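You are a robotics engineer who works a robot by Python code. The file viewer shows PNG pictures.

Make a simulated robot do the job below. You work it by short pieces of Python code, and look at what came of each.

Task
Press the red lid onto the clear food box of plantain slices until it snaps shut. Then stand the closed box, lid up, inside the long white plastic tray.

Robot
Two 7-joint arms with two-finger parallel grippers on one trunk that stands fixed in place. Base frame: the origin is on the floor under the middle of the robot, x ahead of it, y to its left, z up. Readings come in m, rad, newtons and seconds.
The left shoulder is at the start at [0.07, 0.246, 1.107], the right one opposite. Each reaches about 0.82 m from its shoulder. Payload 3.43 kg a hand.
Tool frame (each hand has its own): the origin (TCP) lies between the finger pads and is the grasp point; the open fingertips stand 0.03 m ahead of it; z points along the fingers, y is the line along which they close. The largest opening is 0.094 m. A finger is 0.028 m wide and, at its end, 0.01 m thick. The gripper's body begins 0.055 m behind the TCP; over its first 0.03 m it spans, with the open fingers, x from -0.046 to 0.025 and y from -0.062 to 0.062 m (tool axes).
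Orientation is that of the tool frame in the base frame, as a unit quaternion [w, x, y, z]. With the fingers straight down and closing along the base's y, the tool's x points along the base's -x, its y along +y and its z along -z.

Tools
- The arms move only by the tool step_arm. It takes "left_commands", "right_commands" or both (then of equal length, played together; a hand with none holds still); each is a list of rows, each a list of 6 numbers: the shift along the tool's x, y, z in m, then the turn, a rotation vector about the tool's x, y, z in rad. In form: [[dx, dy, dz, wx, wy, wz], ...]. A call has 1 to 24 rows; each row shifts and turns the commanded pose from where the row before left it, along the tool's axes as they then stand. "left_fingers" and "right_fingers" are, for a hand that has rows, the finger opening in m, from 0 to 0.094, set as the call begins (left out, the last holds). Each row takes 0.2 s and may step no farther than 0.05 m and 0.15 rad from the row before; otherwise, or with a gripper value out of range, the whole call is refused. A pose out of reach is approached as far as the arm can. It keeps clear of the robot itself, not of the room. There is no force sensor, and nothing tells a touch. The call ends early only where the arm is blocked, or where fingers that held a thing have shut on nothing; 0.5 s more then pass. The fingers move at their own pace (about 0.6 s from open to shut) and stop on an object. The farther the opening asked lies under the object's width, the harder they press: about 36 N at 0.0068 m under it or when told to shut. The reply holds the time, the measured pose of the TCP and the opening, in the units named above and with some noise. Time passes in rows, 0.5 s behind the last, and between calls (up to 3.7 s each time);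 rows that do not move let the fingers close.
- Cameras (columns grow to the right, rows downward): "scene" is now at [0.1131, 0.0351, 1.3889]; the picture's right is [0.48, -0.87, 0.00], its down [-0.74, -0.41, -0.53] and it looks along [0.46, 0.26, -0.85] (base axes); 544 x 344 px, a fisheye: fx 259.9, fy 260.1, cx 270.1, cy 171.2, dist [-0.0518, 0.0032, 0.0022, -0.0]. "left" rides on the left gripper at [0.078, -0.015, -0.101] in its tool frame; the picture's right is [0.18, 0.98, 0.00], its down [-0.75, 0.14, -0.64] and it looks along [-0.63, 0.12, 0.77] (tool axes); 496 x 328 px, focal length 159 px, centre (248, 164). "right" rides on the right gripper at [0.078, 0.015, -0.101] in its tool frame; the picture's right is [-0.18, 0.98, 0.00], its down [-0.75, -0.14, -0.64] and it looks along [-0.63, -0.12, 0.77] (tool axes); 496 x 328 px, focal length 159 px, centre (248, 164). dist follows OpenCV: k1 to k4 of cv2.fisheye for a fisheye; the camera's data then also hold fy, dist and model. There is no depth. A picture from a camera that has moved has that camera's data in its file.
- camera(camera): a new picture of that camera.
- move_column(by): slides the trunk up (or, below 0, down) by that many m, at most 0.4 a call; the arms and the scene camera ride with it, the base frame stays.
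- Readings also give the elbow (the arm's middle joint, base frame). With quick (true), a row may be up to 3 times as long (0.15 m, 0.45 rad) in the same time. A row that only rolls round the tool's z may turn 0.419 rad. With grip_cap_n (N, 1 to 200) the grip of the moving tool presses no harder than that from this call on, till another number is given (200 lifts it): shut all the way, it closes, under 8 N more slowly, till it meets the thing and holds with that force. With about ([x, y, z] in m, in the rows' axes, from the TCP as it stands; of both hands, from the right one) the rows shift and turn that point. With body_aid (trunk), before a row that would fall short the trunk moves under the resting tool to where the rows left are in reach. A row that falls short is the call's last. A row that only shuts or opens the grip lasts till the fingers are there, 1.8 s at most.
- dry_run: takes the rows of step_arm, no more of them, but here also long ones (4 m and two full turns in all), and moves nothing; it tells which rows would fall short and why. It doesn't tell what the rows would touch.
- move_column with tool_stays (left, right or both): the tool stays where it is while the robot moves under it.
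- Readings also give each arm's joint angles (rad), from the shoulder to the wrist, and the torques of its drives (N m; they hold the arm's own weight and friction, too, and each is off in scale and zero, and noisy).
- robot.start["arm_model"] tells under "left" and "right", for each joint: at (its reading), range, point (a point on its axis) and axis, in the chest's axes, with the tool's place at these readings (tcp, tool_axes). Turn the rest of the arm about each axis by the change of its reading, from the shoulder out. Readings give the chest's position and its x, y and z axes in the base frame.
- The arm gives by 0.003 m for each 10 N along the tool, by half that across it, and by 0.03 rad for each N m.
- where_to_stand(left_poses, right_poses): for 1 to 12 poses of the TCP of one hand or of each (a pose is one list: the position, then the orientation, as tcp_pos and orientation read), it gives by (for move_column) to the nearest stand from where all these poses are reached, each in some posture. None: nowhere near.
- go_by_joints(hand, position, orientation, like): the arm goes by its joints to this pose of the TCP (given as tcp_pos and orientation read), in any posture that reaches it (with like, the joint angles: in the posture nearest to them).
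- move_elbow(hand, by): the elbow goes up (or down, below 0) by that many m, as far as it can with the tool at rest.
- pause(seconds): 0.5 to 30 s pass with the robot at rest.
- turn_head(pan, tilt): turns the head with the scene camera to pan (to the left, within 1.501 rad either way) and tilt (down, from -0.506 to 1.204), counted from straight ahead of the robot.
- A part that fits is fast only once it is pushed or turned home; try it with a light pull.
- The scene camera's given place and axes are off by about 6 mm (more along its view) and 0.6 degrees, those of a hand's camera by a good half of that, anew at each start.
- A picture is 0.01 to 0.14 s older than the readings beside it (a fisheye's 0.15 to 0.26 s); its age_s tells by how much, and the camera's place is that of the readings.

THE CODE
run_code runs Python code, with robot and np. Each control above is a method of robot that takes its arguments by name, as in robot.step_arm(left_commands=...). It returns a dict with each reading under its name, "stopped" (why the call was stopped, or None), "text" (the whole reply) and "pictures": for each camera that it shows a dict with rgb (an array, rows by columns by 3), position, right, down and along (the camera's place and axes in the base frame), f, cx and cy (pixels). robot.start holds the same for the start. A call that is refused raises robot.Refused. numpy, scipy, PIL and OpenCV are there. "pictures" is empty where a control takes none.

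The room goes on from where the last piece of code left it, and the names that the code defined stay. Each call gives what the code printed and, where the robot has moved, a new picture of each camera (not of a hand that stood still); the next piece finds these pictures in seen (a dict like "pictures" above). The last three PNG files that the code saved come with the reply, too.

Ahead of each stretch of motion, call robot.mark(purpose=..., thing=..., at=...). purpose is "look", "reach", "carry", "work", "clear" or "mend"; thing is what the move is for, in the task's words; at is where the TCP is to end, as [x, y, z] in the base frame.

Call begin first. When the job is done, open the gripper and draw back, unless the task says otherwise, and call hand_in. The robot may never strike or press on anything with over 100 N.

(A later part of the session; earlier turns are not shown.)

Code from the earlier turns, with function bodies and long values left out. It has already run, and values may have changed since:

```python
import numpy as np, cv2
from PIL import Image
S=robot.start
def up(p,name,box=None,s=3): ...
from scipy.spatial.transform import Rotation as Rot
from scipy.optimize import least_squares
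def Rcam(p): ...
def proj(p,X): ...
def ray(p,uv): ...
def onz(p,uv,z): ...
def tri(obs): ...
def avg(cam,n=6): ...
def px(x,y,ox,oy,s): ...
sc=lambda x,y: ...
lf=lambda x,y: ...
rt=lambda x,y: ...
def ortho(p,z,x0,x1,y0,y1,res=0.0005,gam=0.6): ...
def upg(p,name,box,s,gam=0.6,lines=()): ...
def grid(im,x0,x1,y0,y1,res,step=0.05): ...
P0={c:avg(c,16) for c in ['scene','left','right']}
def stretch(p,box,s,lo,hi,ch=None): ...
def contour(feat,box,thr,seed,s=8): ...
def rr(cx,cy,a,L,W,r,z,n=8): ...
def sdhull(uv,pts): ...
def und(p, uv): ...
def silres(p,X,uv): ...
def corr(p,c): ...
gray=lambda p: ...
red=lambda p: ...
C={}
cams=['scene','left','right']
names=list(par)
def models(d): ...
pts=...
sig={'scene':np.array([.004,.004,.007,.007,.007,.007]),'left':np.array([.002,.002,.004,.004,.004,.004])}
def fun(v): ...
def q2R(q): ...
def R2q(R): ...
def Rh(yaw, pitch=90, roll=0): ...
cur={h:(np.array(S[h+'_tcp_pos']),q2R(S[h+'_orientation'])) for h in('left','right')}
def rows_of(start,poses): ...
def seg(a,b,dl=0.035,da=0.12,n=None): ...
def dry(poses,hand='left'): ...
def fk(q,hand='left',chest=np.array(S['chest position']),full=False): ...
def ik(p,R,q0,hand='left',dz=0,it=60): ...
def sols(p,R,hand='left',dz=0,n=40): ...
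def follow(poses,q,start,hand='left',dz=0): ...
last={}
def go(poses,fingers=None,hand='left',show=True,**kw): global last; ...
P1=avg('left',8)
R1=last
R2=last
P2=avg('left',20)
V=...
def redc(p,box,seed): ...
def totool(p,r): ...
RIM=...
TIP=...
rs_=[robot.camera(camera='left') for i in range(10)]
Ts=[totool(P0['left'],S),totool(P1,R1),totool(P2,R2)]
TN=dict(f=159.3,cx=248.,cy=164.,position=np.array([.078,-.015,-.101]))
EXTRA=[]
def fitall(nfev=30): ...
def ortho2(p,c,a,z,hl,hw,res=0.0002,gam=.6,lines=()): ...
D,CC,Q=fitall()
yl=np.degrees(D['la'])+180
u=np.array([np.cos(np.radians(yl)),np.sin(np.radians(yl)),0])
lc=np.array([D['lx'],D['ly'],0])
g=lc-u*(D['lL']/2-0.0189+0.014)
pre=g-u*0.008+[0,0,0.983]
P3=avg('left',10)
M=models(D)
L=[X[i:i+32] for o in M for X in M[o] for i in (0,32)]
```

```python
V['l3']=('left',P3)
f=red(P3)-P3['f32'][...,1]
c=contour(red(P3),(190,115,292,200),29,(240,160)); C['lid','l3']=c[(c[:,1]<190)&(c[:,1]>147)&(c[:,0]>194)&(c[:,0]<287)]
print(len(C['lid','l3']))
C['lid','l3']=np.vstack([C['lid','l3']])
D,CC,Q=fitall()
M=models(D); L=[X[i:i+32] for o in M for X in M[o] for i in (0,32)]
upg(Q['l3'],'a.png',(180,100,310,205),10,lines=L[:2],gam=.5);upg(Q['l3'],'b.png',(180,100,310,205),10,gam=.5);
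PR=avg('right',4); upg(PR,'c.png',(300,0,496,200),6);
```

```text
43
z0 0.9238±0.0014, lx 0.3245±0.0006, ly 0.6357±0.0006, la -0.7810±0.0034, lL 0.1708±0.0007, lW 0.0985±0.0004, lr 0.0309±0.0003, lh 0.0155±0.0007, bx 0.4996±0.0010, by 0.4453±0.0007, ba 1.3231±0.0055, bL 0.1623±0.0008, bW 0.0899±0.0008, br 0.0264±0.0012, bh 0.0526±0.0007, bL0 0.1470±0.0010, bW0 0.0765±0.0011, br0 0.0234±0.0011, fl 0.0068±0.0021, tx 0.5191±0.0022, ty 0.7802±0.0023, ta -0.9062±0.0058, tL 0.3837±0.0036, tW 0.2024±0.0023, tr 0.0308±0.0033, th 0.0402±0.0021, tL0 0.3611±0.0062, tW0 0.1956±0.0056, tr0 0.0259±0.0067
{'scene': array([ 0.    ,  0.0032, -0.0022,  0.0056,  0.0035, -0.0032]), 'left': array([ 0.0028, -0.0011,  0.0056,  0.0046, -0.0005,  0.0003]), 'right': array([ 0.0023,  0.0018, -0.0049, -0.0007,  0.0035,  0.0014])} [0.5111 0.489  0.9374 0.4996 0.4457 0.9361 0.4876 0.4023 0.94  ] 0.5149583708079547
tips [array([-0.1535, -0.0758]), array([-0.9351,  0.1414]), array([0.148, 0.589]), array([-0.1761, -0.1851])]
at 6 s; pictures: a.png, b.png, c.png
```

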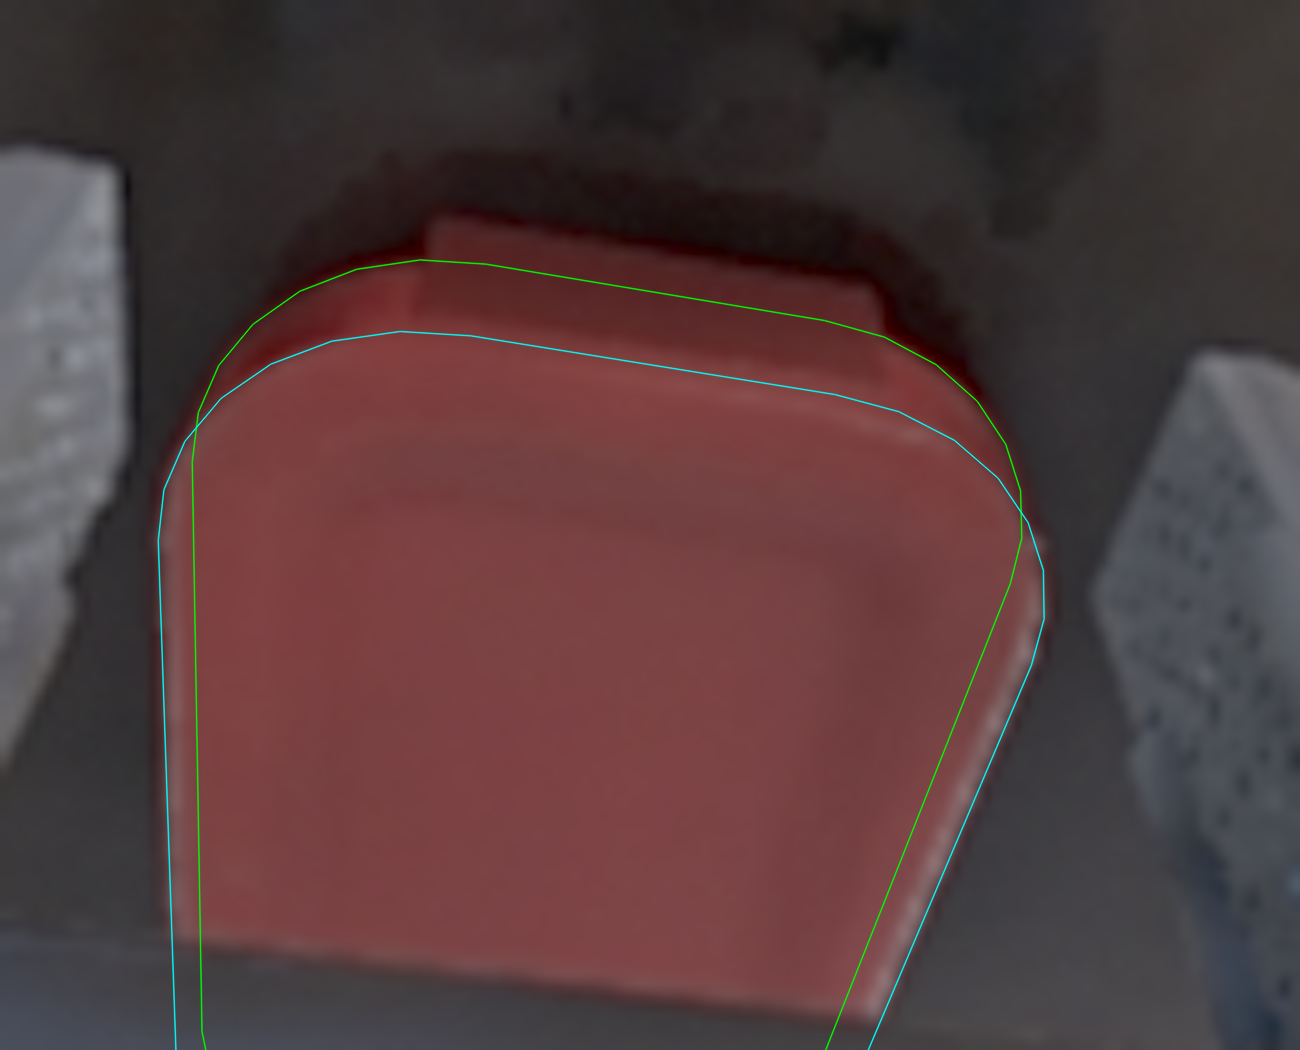

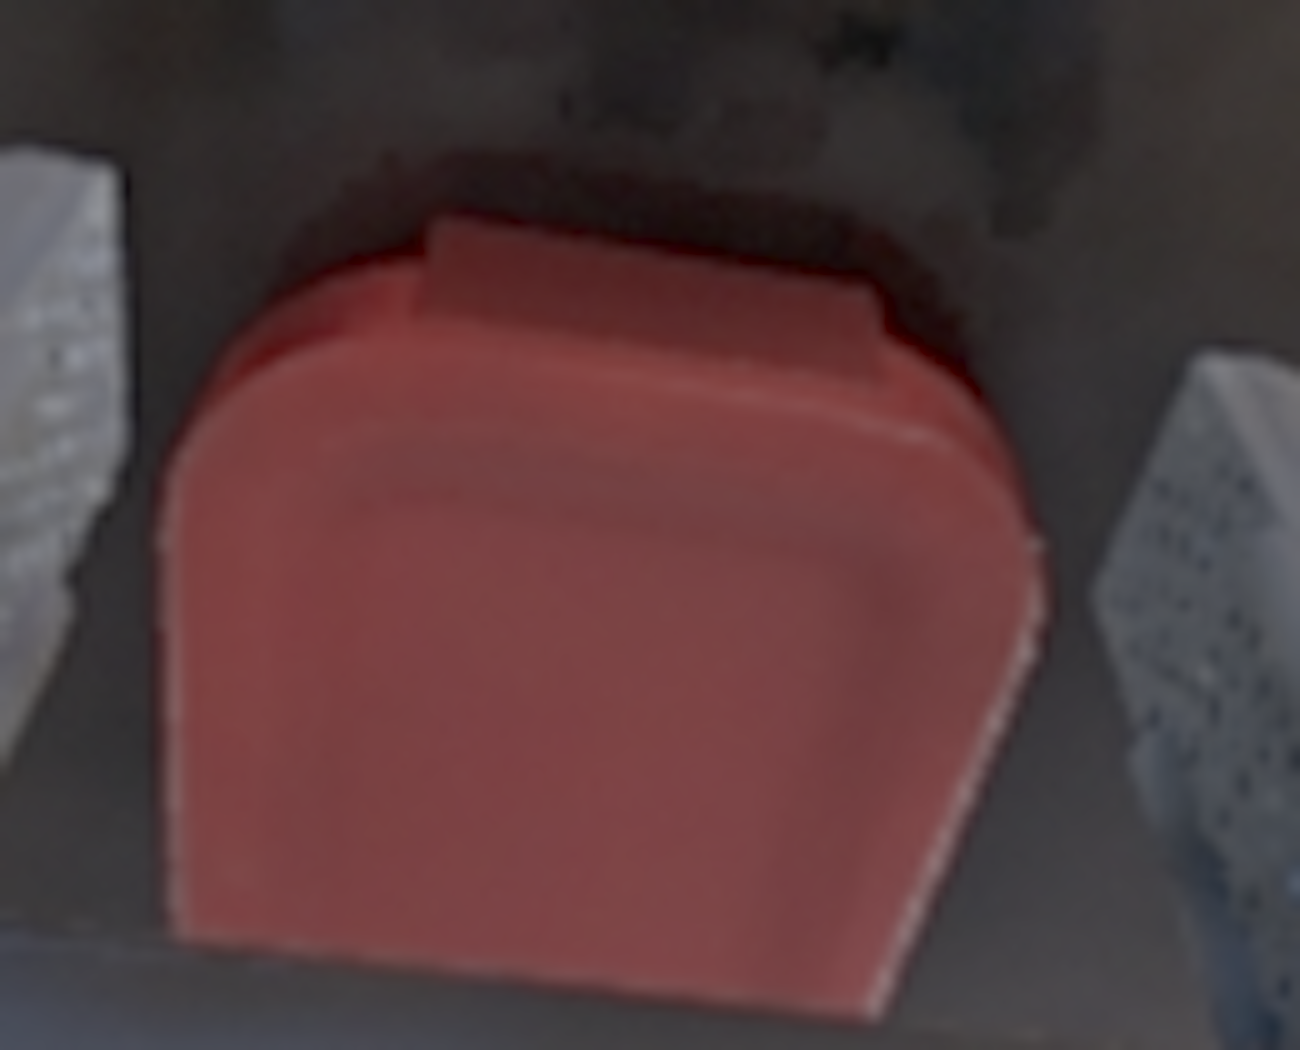

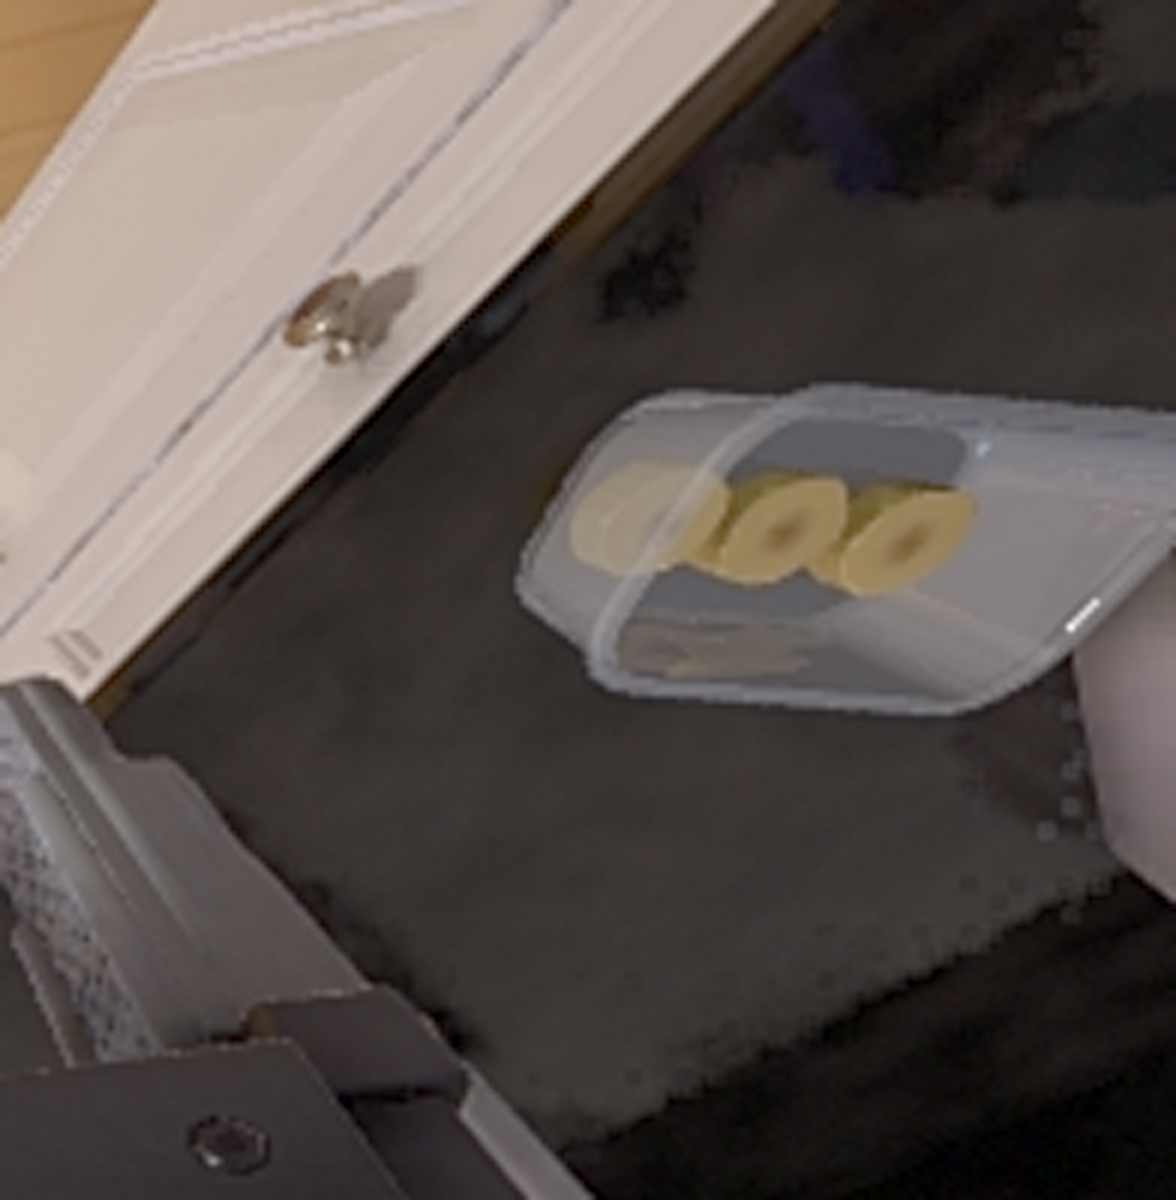

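```python
yl=np.degrees(D['la'])+180; u=np.array([np.cos(np.radians(yl)),np.sin(np.radians(yl)),0]); vv_=np.array([-u[1],u[0],0]); lc=np.array([D['lx'],D['ly'],0])
def onplane(p,uv,p0,n):
    d=ray(p,uv)[0]; return p['position']+d*((p0-p['position'])@n)/(d@n)
for off in(0,.001,.002):
    print(off,[np.round([(X-lc)@vv_,X[2]],4) for X in [onplane(Q['l3'],px(*a,180,100,10),lc-u*(D['lL']/2+off),u) for a in [(433,214),(875,288),(412,312),(884,384)]]])
zt=D['z0']+D['lh']
Ls=[rr(D['lx'],D['ly'],D['la'],D['lL'],D['lW'],D['lr'],2*z-zt) for z in(.9238,.918,.913)]
upg(Q['l3'],'a.png',(180,100,310,170),10,lines=Ls,gam=.4);upg(Q['scene'],'b.png',(92,90,160,150),16,lines=Ls,gam=.4)
# counter edge
upg(Q['left'],'c.png',(280,55,330,115),18,gam=.5,lines=[np.array([lc-u*(D['lL']/2+.001)+vv_*s*.028+[0,0,z] for s,z in[(1,.936),(1,.914),(-1,.914),(-1,.936)]])]);
```

```text
0 [array([-0.0251,  0.9142]), array([0.025, 0.914]), array([-0.0244,  0.9365]), array([0.0239, 0.9355])]
0.001 [array([-0.0249,  0.9163]), array([0.0245, 0.9161]), array([-0.0243,  0.9383]), array([0.0235, 0.9373])]
0.002 [array([-0.0247,  0.9184]), array([0.0241, 0.9182]), array([-0.0241,  0.9401]), array([0.023 , 0.9392])]
at 6 s; pictures: a.png, b.png, c.png
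```

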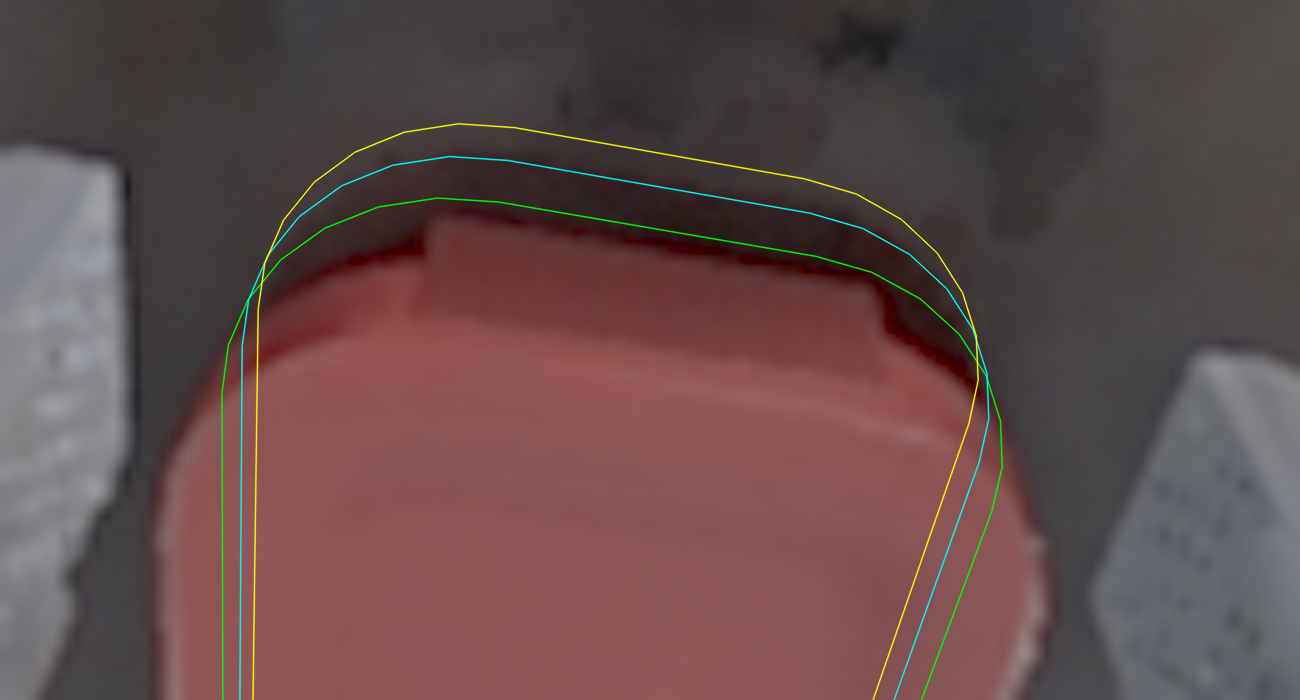

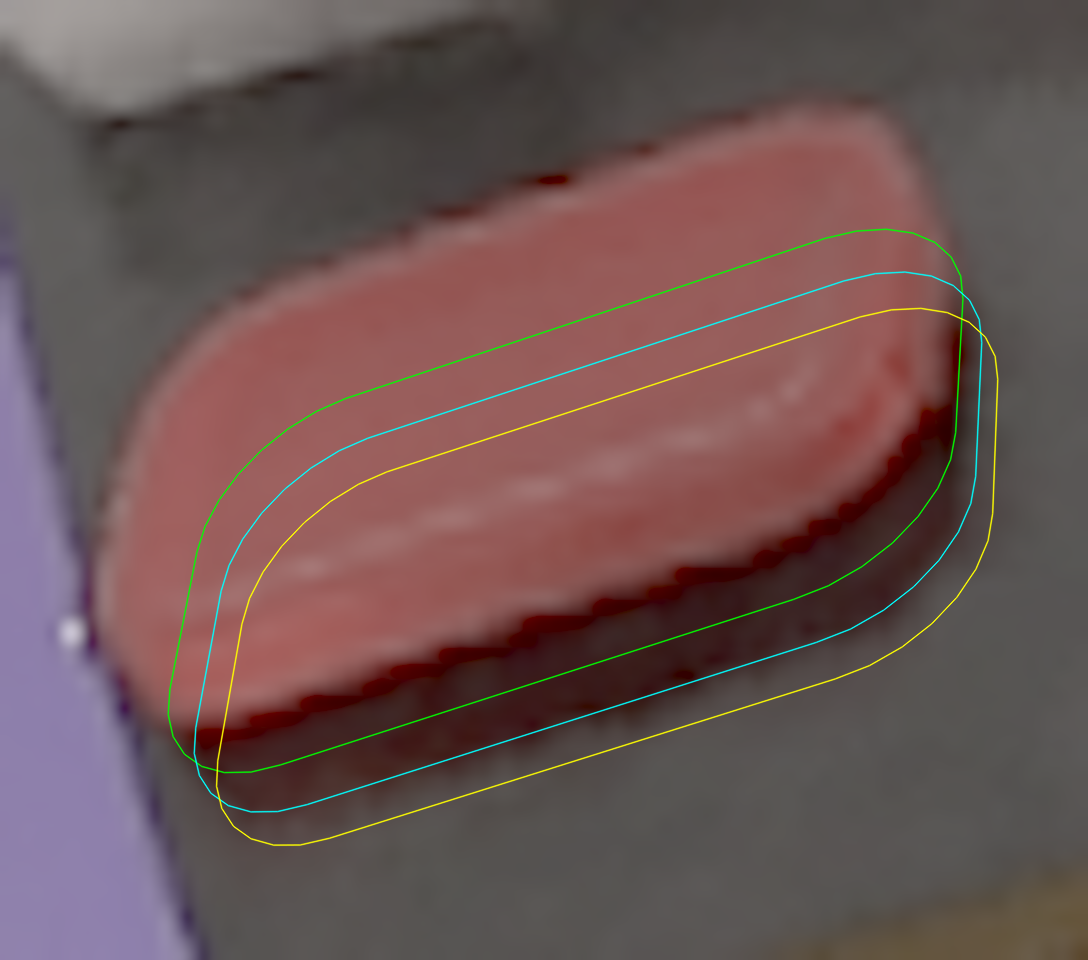

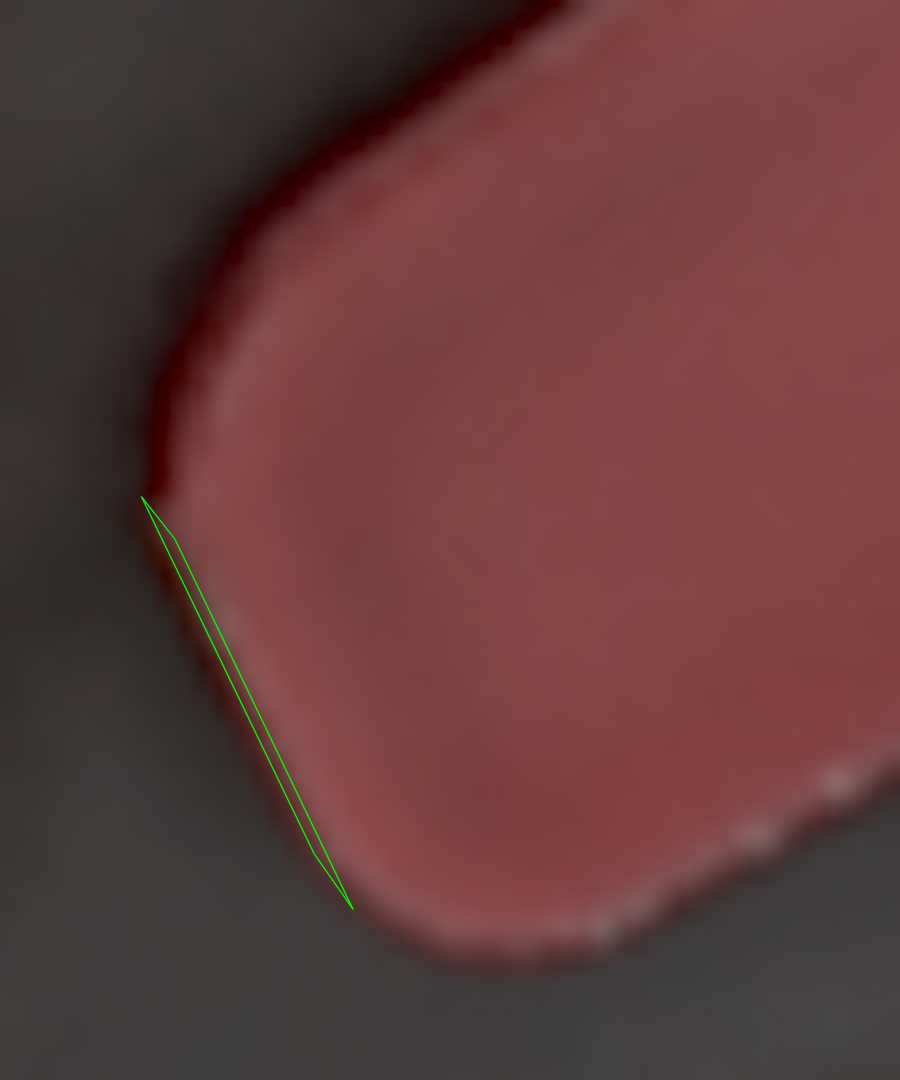

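```python
Z0=0.9155
def tcp_from(p):
    U,_,Vt=np.linalg.svd(Rcam(p).T@Rcam(TN)); R=U@Vt
    return p['position']-R@TN['position'],Rot.from_matrix(R)
def perr(p):
    a,R=tcp_from(p); return a-cur['left'][0],(R*cur['left'][1].inv()).as_rotvec()
print(perr(P3))
g=lc-u*(D['lL']/2-0.0195+0.014); print(g)
ps=seg(cur['left'],(g-u*0.006+[0,0,.956],Rh(yl)),n=3)
ps+=[(g-u*0.004+[0,0,.951],Rh(yl)),(g-u*0.001+[0,0,.9505],Rh(yl)),(g+u*0.001+[0,0,.9505],Rh(yl)),(g+u*0.0025+[0,0,.9505],Rh(yl))]
r=go(ps)
P4=avg('left',6); print(perr(P4))
upg(corr(P4,CC['left']),'a.png',(170,90,320,205),9,lines=L[:2],gam=.5);
```

```text
(array([ 0.0002,  0.0013, -0.0001]), array([ 0.0016,  0.0018, -0.0048]))
[0.3812 0.5794 0.    ]
t 8.1 pos [0.3803 0.5805 0.9511] err [ 0.0009 -0.0007  0.0006] rot [ 0.0008  0.0019 -0.0075] w 0.0938 stopped None 
  q [2.244, 0.031, -1.096, 1.705, 1.239, -1.293, 1.321] tq [11.96, -3.1, -6.9, -3.79, 0.03, -0.12, 0.05] chest [-0.0005, -0.0006, 1.1064]
(array([-0.    ,  0.0003,  0.0003]), array([ 0.0016,  0.0018, -0.0068]))
at 8 s; pictures: scene, left, a.png
```

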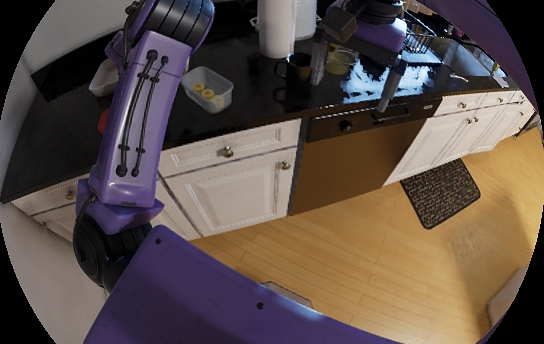

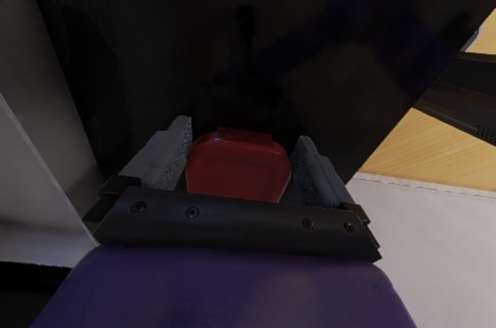

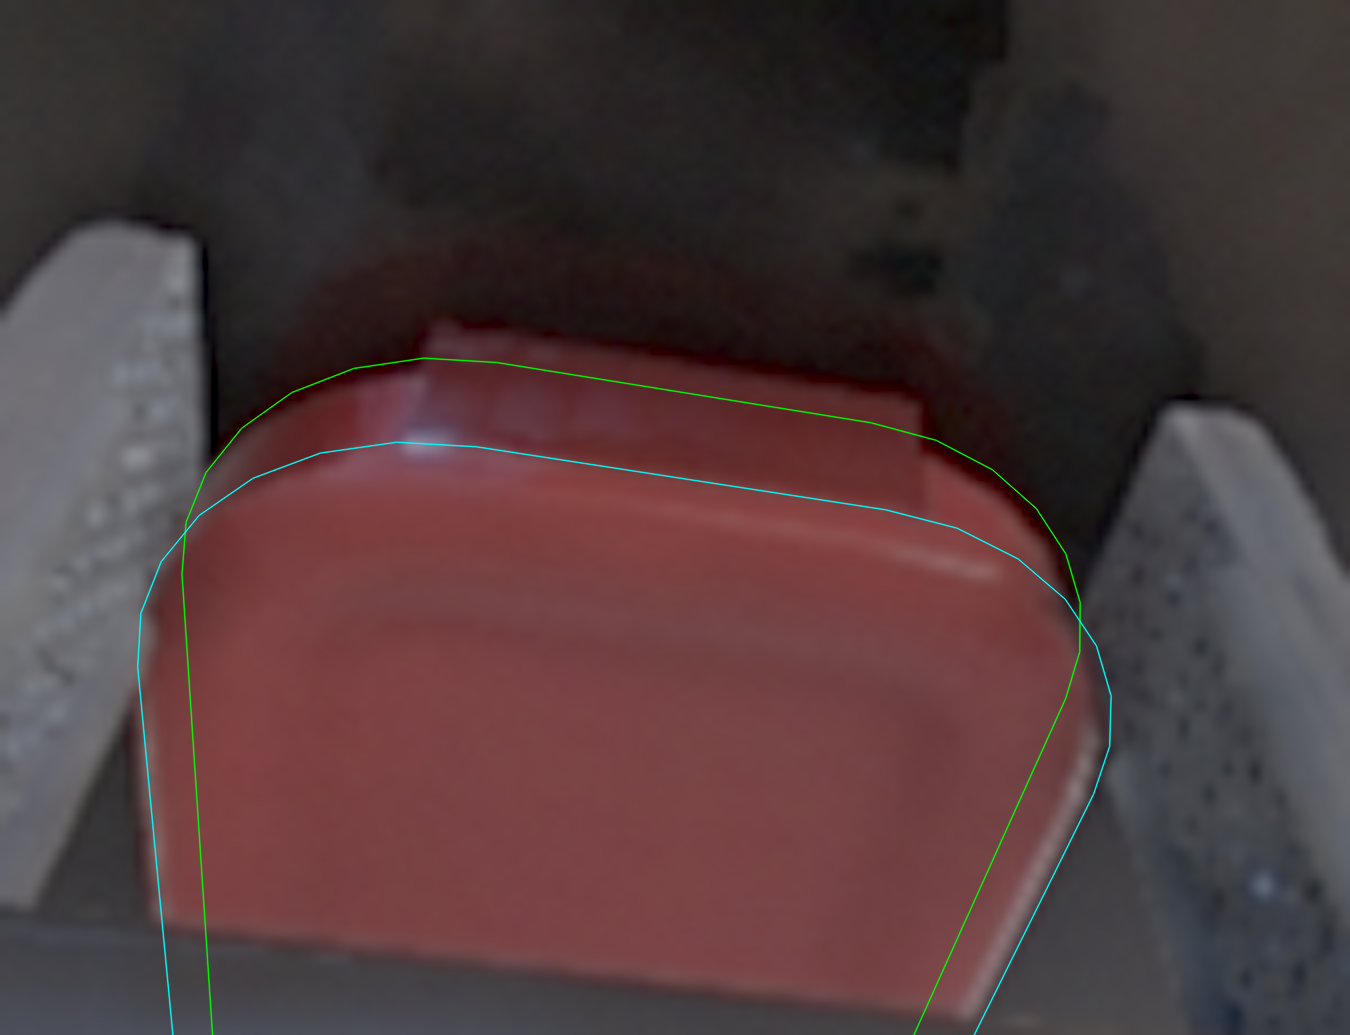

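```python
r=go([cur['left']],fingers=0.082,grip_cap_n=16)
P5=avg('left',6); print(perr(P5))
upg(corr(P5,CC['left']),'a.png',(170,90,320,205),9,lines=L[:2],gam=.5);
print(r['text'])
```

```text
t 8.8 pos [0.3805 0.5809 0.9509] err [ 0.0011 -0.0003  0.0004] rot [ 0.0008  0.0019 -0.0075] w 0.0817 stopped None 
  q [2.243, 0.033, -1.096, 1.702, 1.239, -1.293, 1.321] tq [11.08, -3.12, -6.58, -3.84, 0.06, -0.06, 0.04] chest [-0.0006, -0.0006, 1.1064]
(array([0.0002, 0.0007, 0.0001]), array([ 0.0013,  0.0018, -0.0066]))
time: 8.8
left_tcp_pos: [0.3805, 0.5809, 0.9509]
left_orientation: [0.0, 0.923, -0.384, -0.001]
left_width: 0.0817
left_joint angles: [2.243, 0.033, -1.096, 1.702, 1.239, -1.293, 1.321]
left_joint torques: [11.08, -3.12, -6.58, -3.84, 0.06, -0.06, 0.04]
left_elbow: [0.3037, 0.2862, 1.2786]
right_tcp_pos: [0.4183, 0.07, 1.1858]
right_orientation: [0.001, 0.001, 1.0, 0.001]
right_width: 0.0941
right_joint angles: [2.485, 0.007, 1.23, 1.255, 1.868, 1.993, -2.691]
right_joint torques: [10.69, 4.91, 7.0, -7.0, 0.04, -0.15, -0.07]
right_elbow: [0.2549, -0.2185, 1.3306]
left joints allow a turn about the tool's z of: [5.061, -1.571]
trunk travel left (down, up): [-0.687, 0.153]
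chest position: [-0.0006, -0.0006, 1.1064]
chest axes: [[1.0, 0.0, -0.0001], [0.0, 1.0, -0.0002], [0.0001, 0.0002, 1.0]]
head pan, tilt: [0.504, 1.012]
at 9 s; pictures: scene, left, a.png
```

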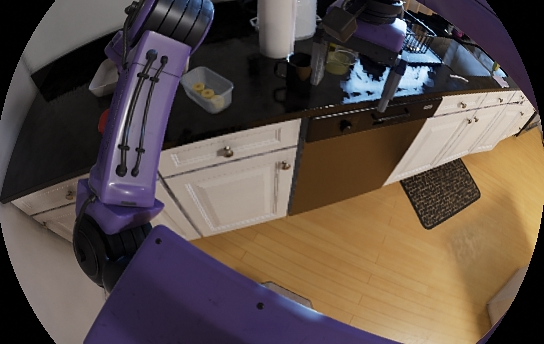

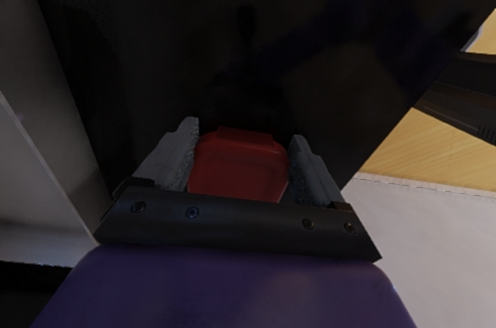

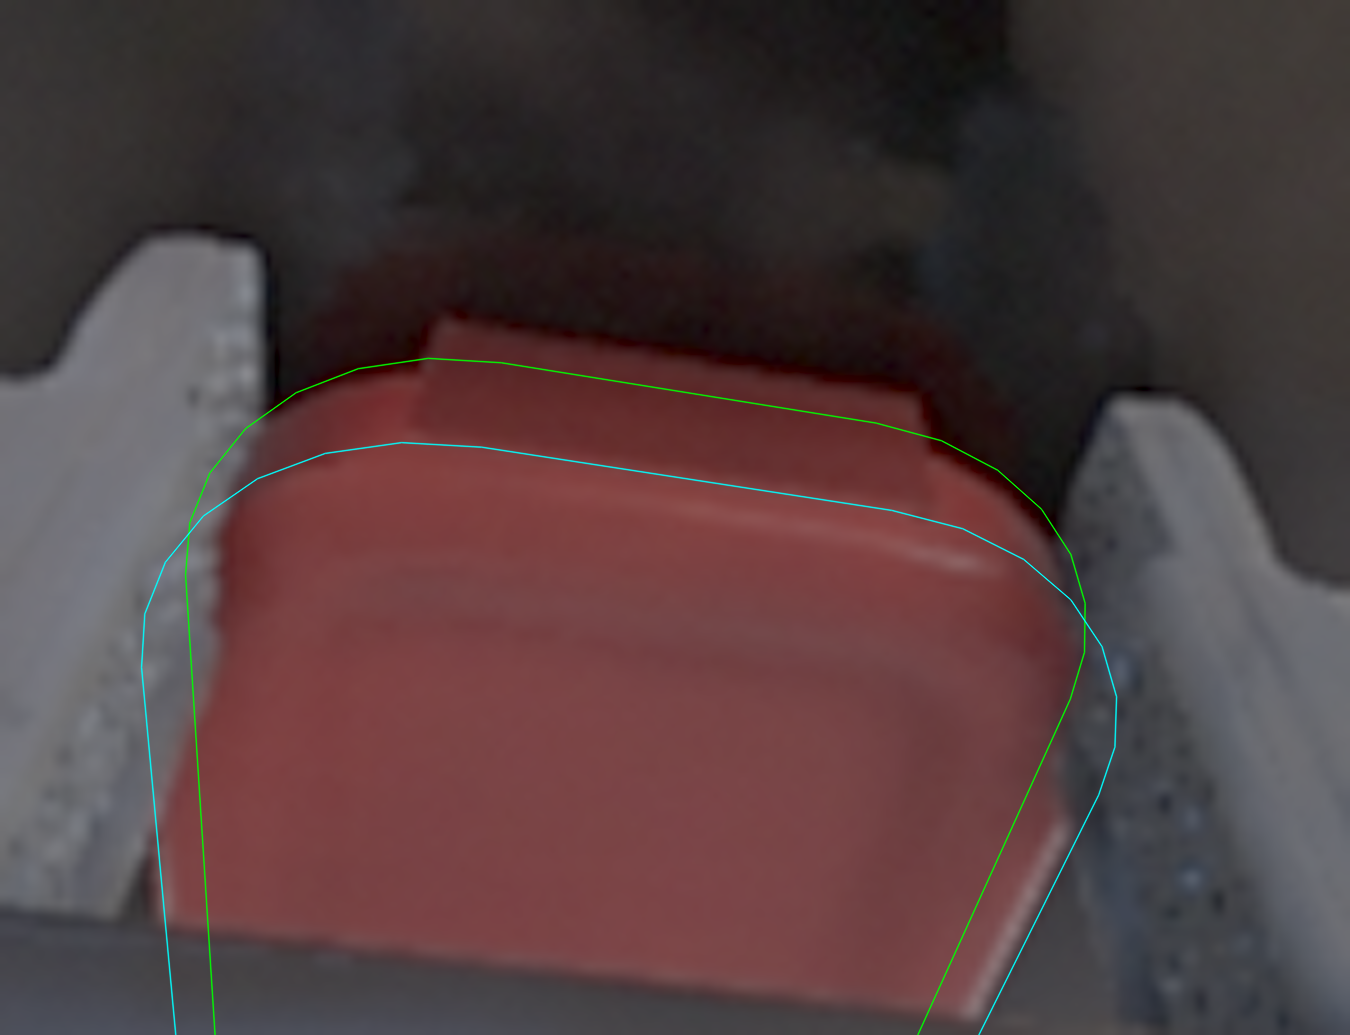

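```python
P5b=avg('left',8)
def fingerlines(p,w,zs=(.0116,.027)):
    a,R=tcp_from(p); out=[]
    for s in(1,-1):
        out.append(a+R.apply([[.014,s*w/2,-.01],[.014,s*w/2,.03],[-.014,s*w/2,.03],[-.014,s*w/2,-.01]]))
        out.append(a+R.apply([[.014,s*w/2,zs[0]],[-.014,s*w/2,zs[0]]]))
    return out
upg(corr(P4,CC['left']),'a.png',(170,90,320,205),9,lines=fingerlines(P4,.0938),gam=.5)
upg(corr(P5b,CC['left']),'b.png',(170,90,320,205),9,lines=fingerlines(P5b,.0817),gam=.5)
upg(corr(P5b,CC['left']),'c.png',(170,90,320,205),9,gam=.5);
```

```text
at 9 s; pictures: a.png, b.png, c.png
```

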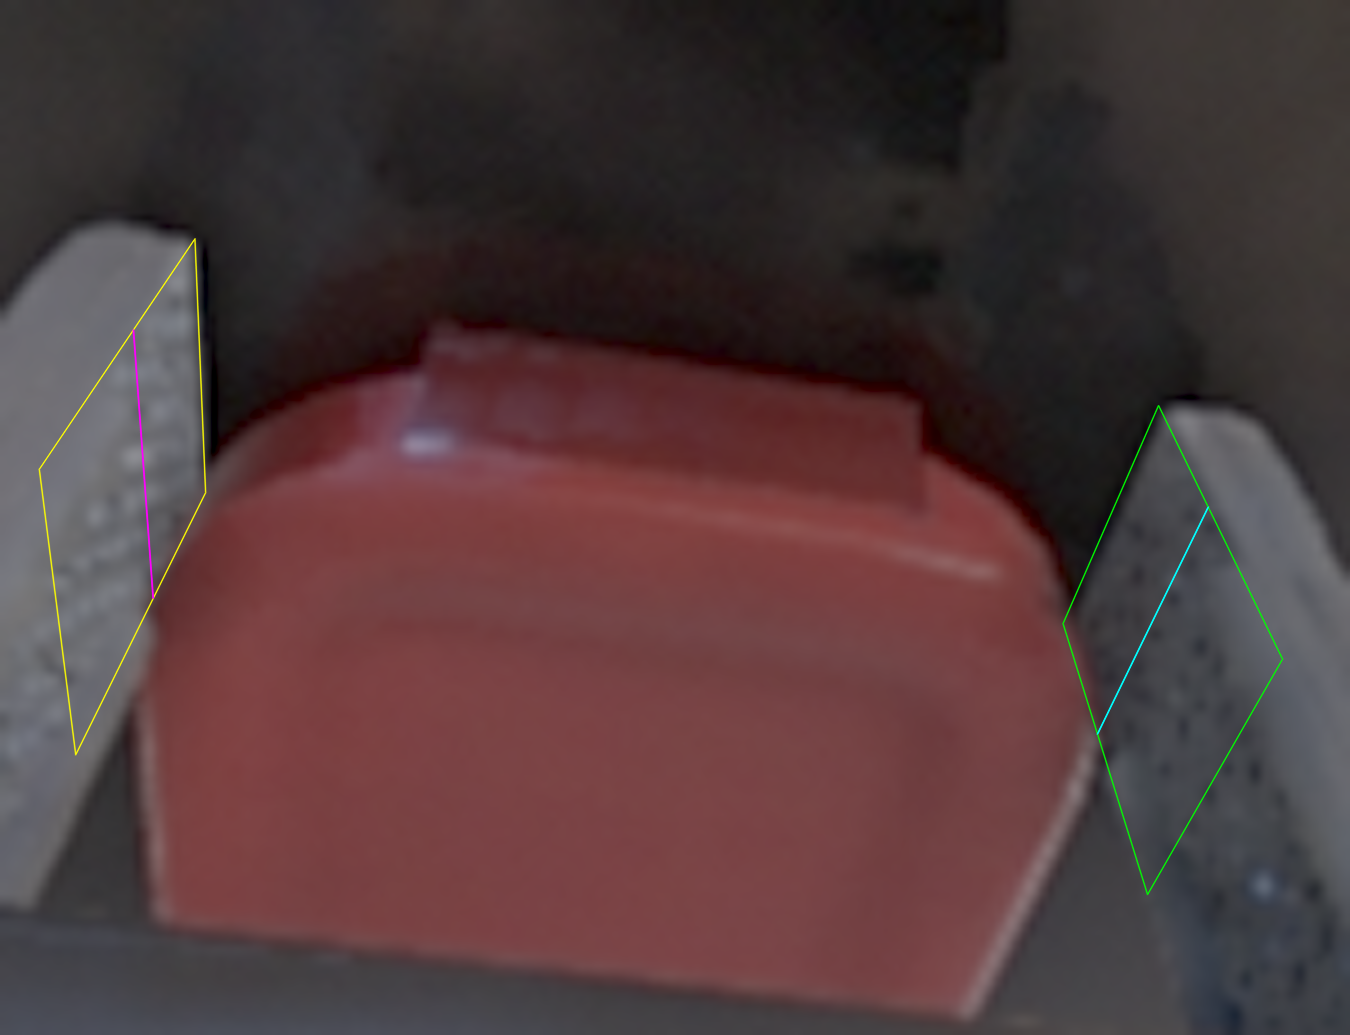

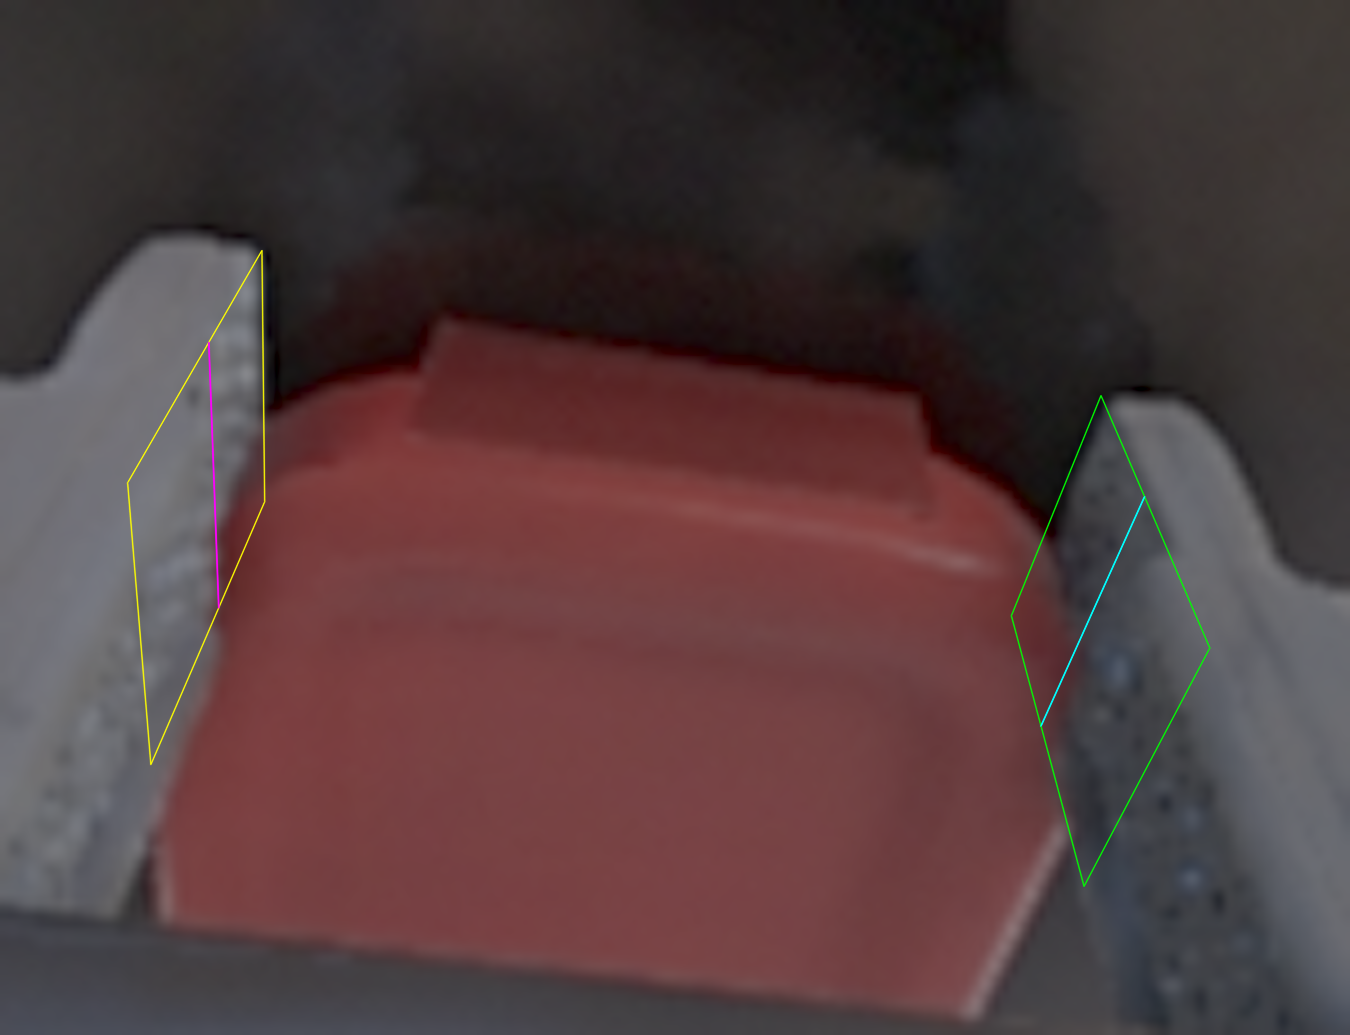

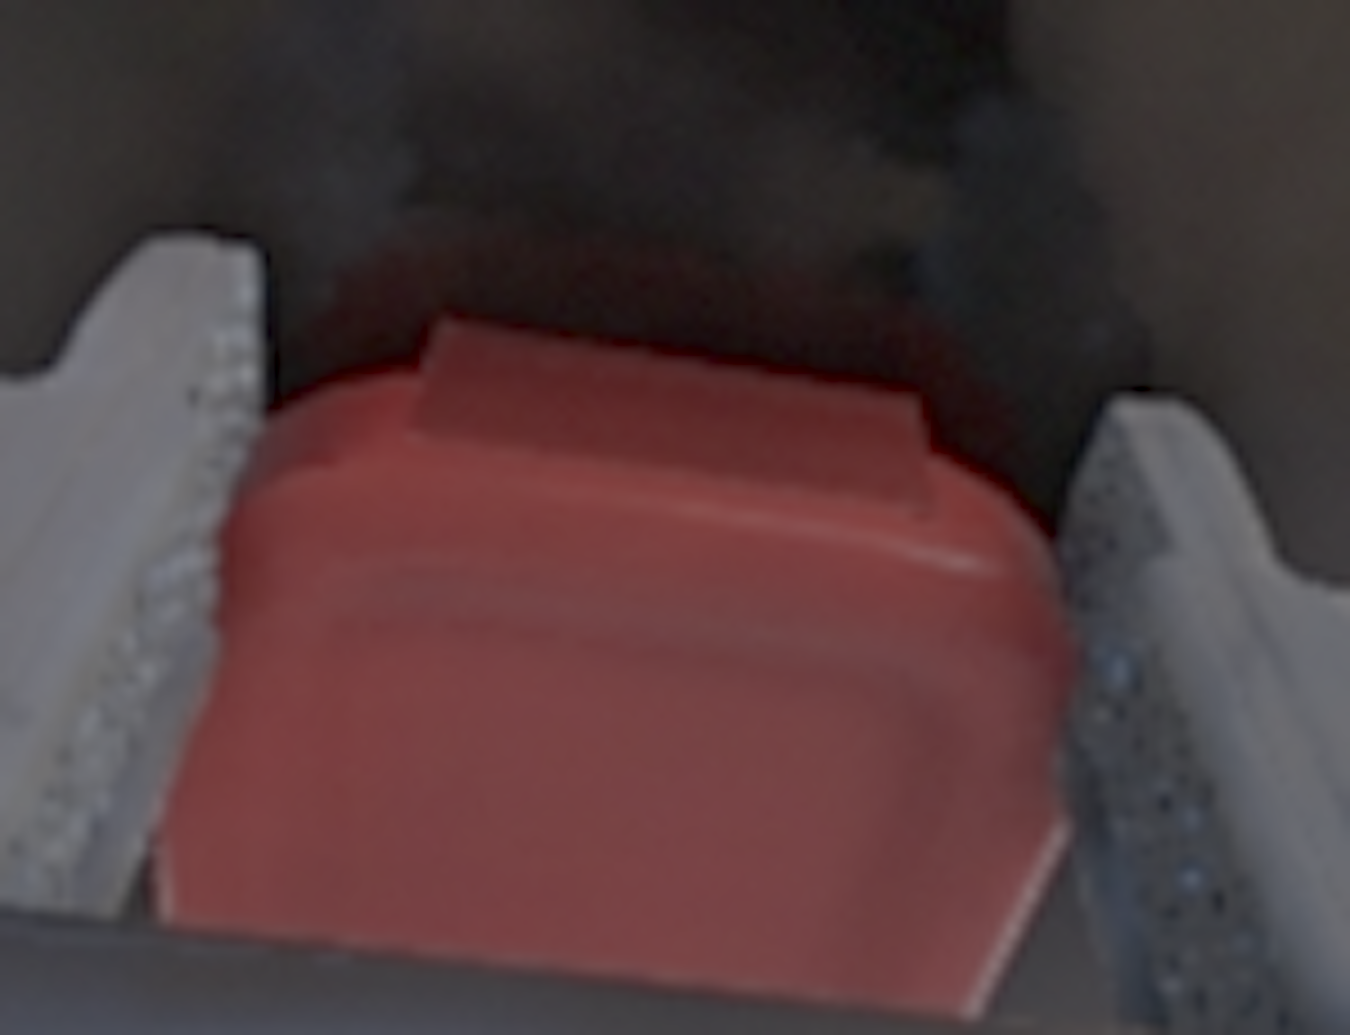

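```python
PS=avg('scene',10)
print(PS['position'],PS['along'])
ims=[]
for p in(P3,P4,P5b):
    q=corr(p,CC['left'])
    ims.append(ortho2(q,(lc-u*0.06)[:2],np.radians(yl-90),0.9238,.06,.04,.0002,gam=.5,lines=[L[0]]))
ims2=[]
for p in(P3,P4,P5b):
    q=corr(p,CC['left'])
    ims2.append(ortho2(q,(lc-u*0.06)[:2],np.radians(yl-90),0.9385,.06,.04,.0002,gam=.5,lines=[L[0]]))
Image.fromarray(np.hstack([np.vstack(ims),np.vstack(ims2)])).save('a.png')
a=upg(corr(P0['scene'],CC['scene']),None,(88,100,124,142),18,lines=L[:2]); b=upg(corr(PS,CC['scene']),None,(88,100,124,142),18,lines=L[:2])
Image.fromarray(np.hstack([a,b])).save('b.png')
```

```text
[0.1131 0.0351 1.3887] [ 0.4631  0.256  -0.8485]
at 9 s; pictures: a.png, b.png
```

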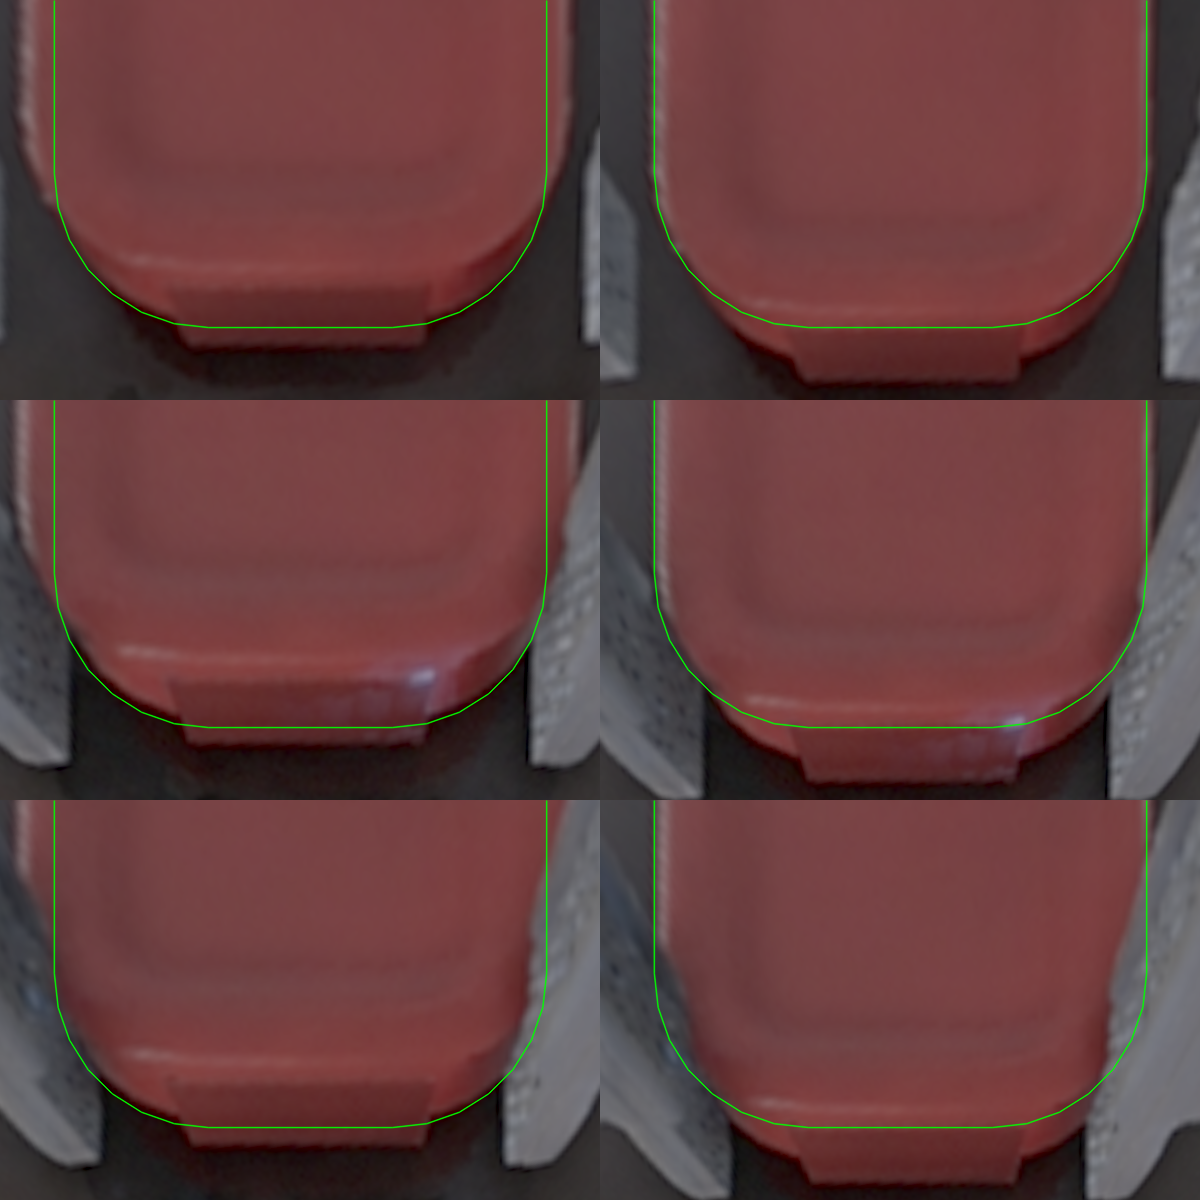

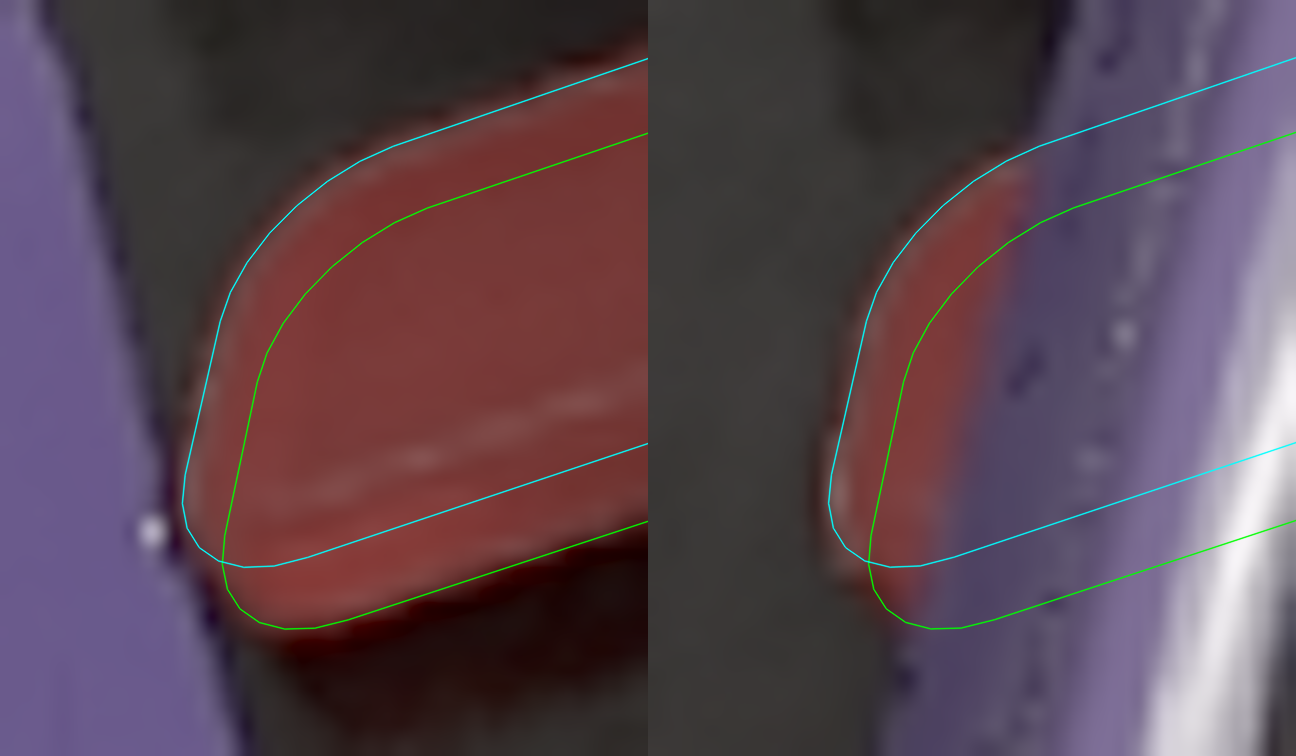

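```python
r=go([cur['left']],fingers=0.064,grip_cap_n=16)
P6=avg('left',6); print(perr(P6))
upg(corr(P6,CC['left']),'a.png',(170,90,320,205),9,lines=L[:2],gam=.5);
```

```text
t 10.0 pos [0.3796 0.5803 0.9512] err [ 0.0002 -0.0009  0.0007] rot [ 0.0008  0.0019 -0.0075] w 0.066 stopped None 
  q [2.244, 0.033, -1.096, 1.705, 1.237, -1.293, 1.319] tq [10.91, -2.98, -6.57, -3.77, 0.07, -0.04, 0.06] chest [-0.0006, -0.0006, 1.1064]
(array([-0.0008, -0.    ,  0.0013]), array([ 0.0028,  0.0024, -0.0065]))
at 10 s; pictures: scene, left, a.png
```

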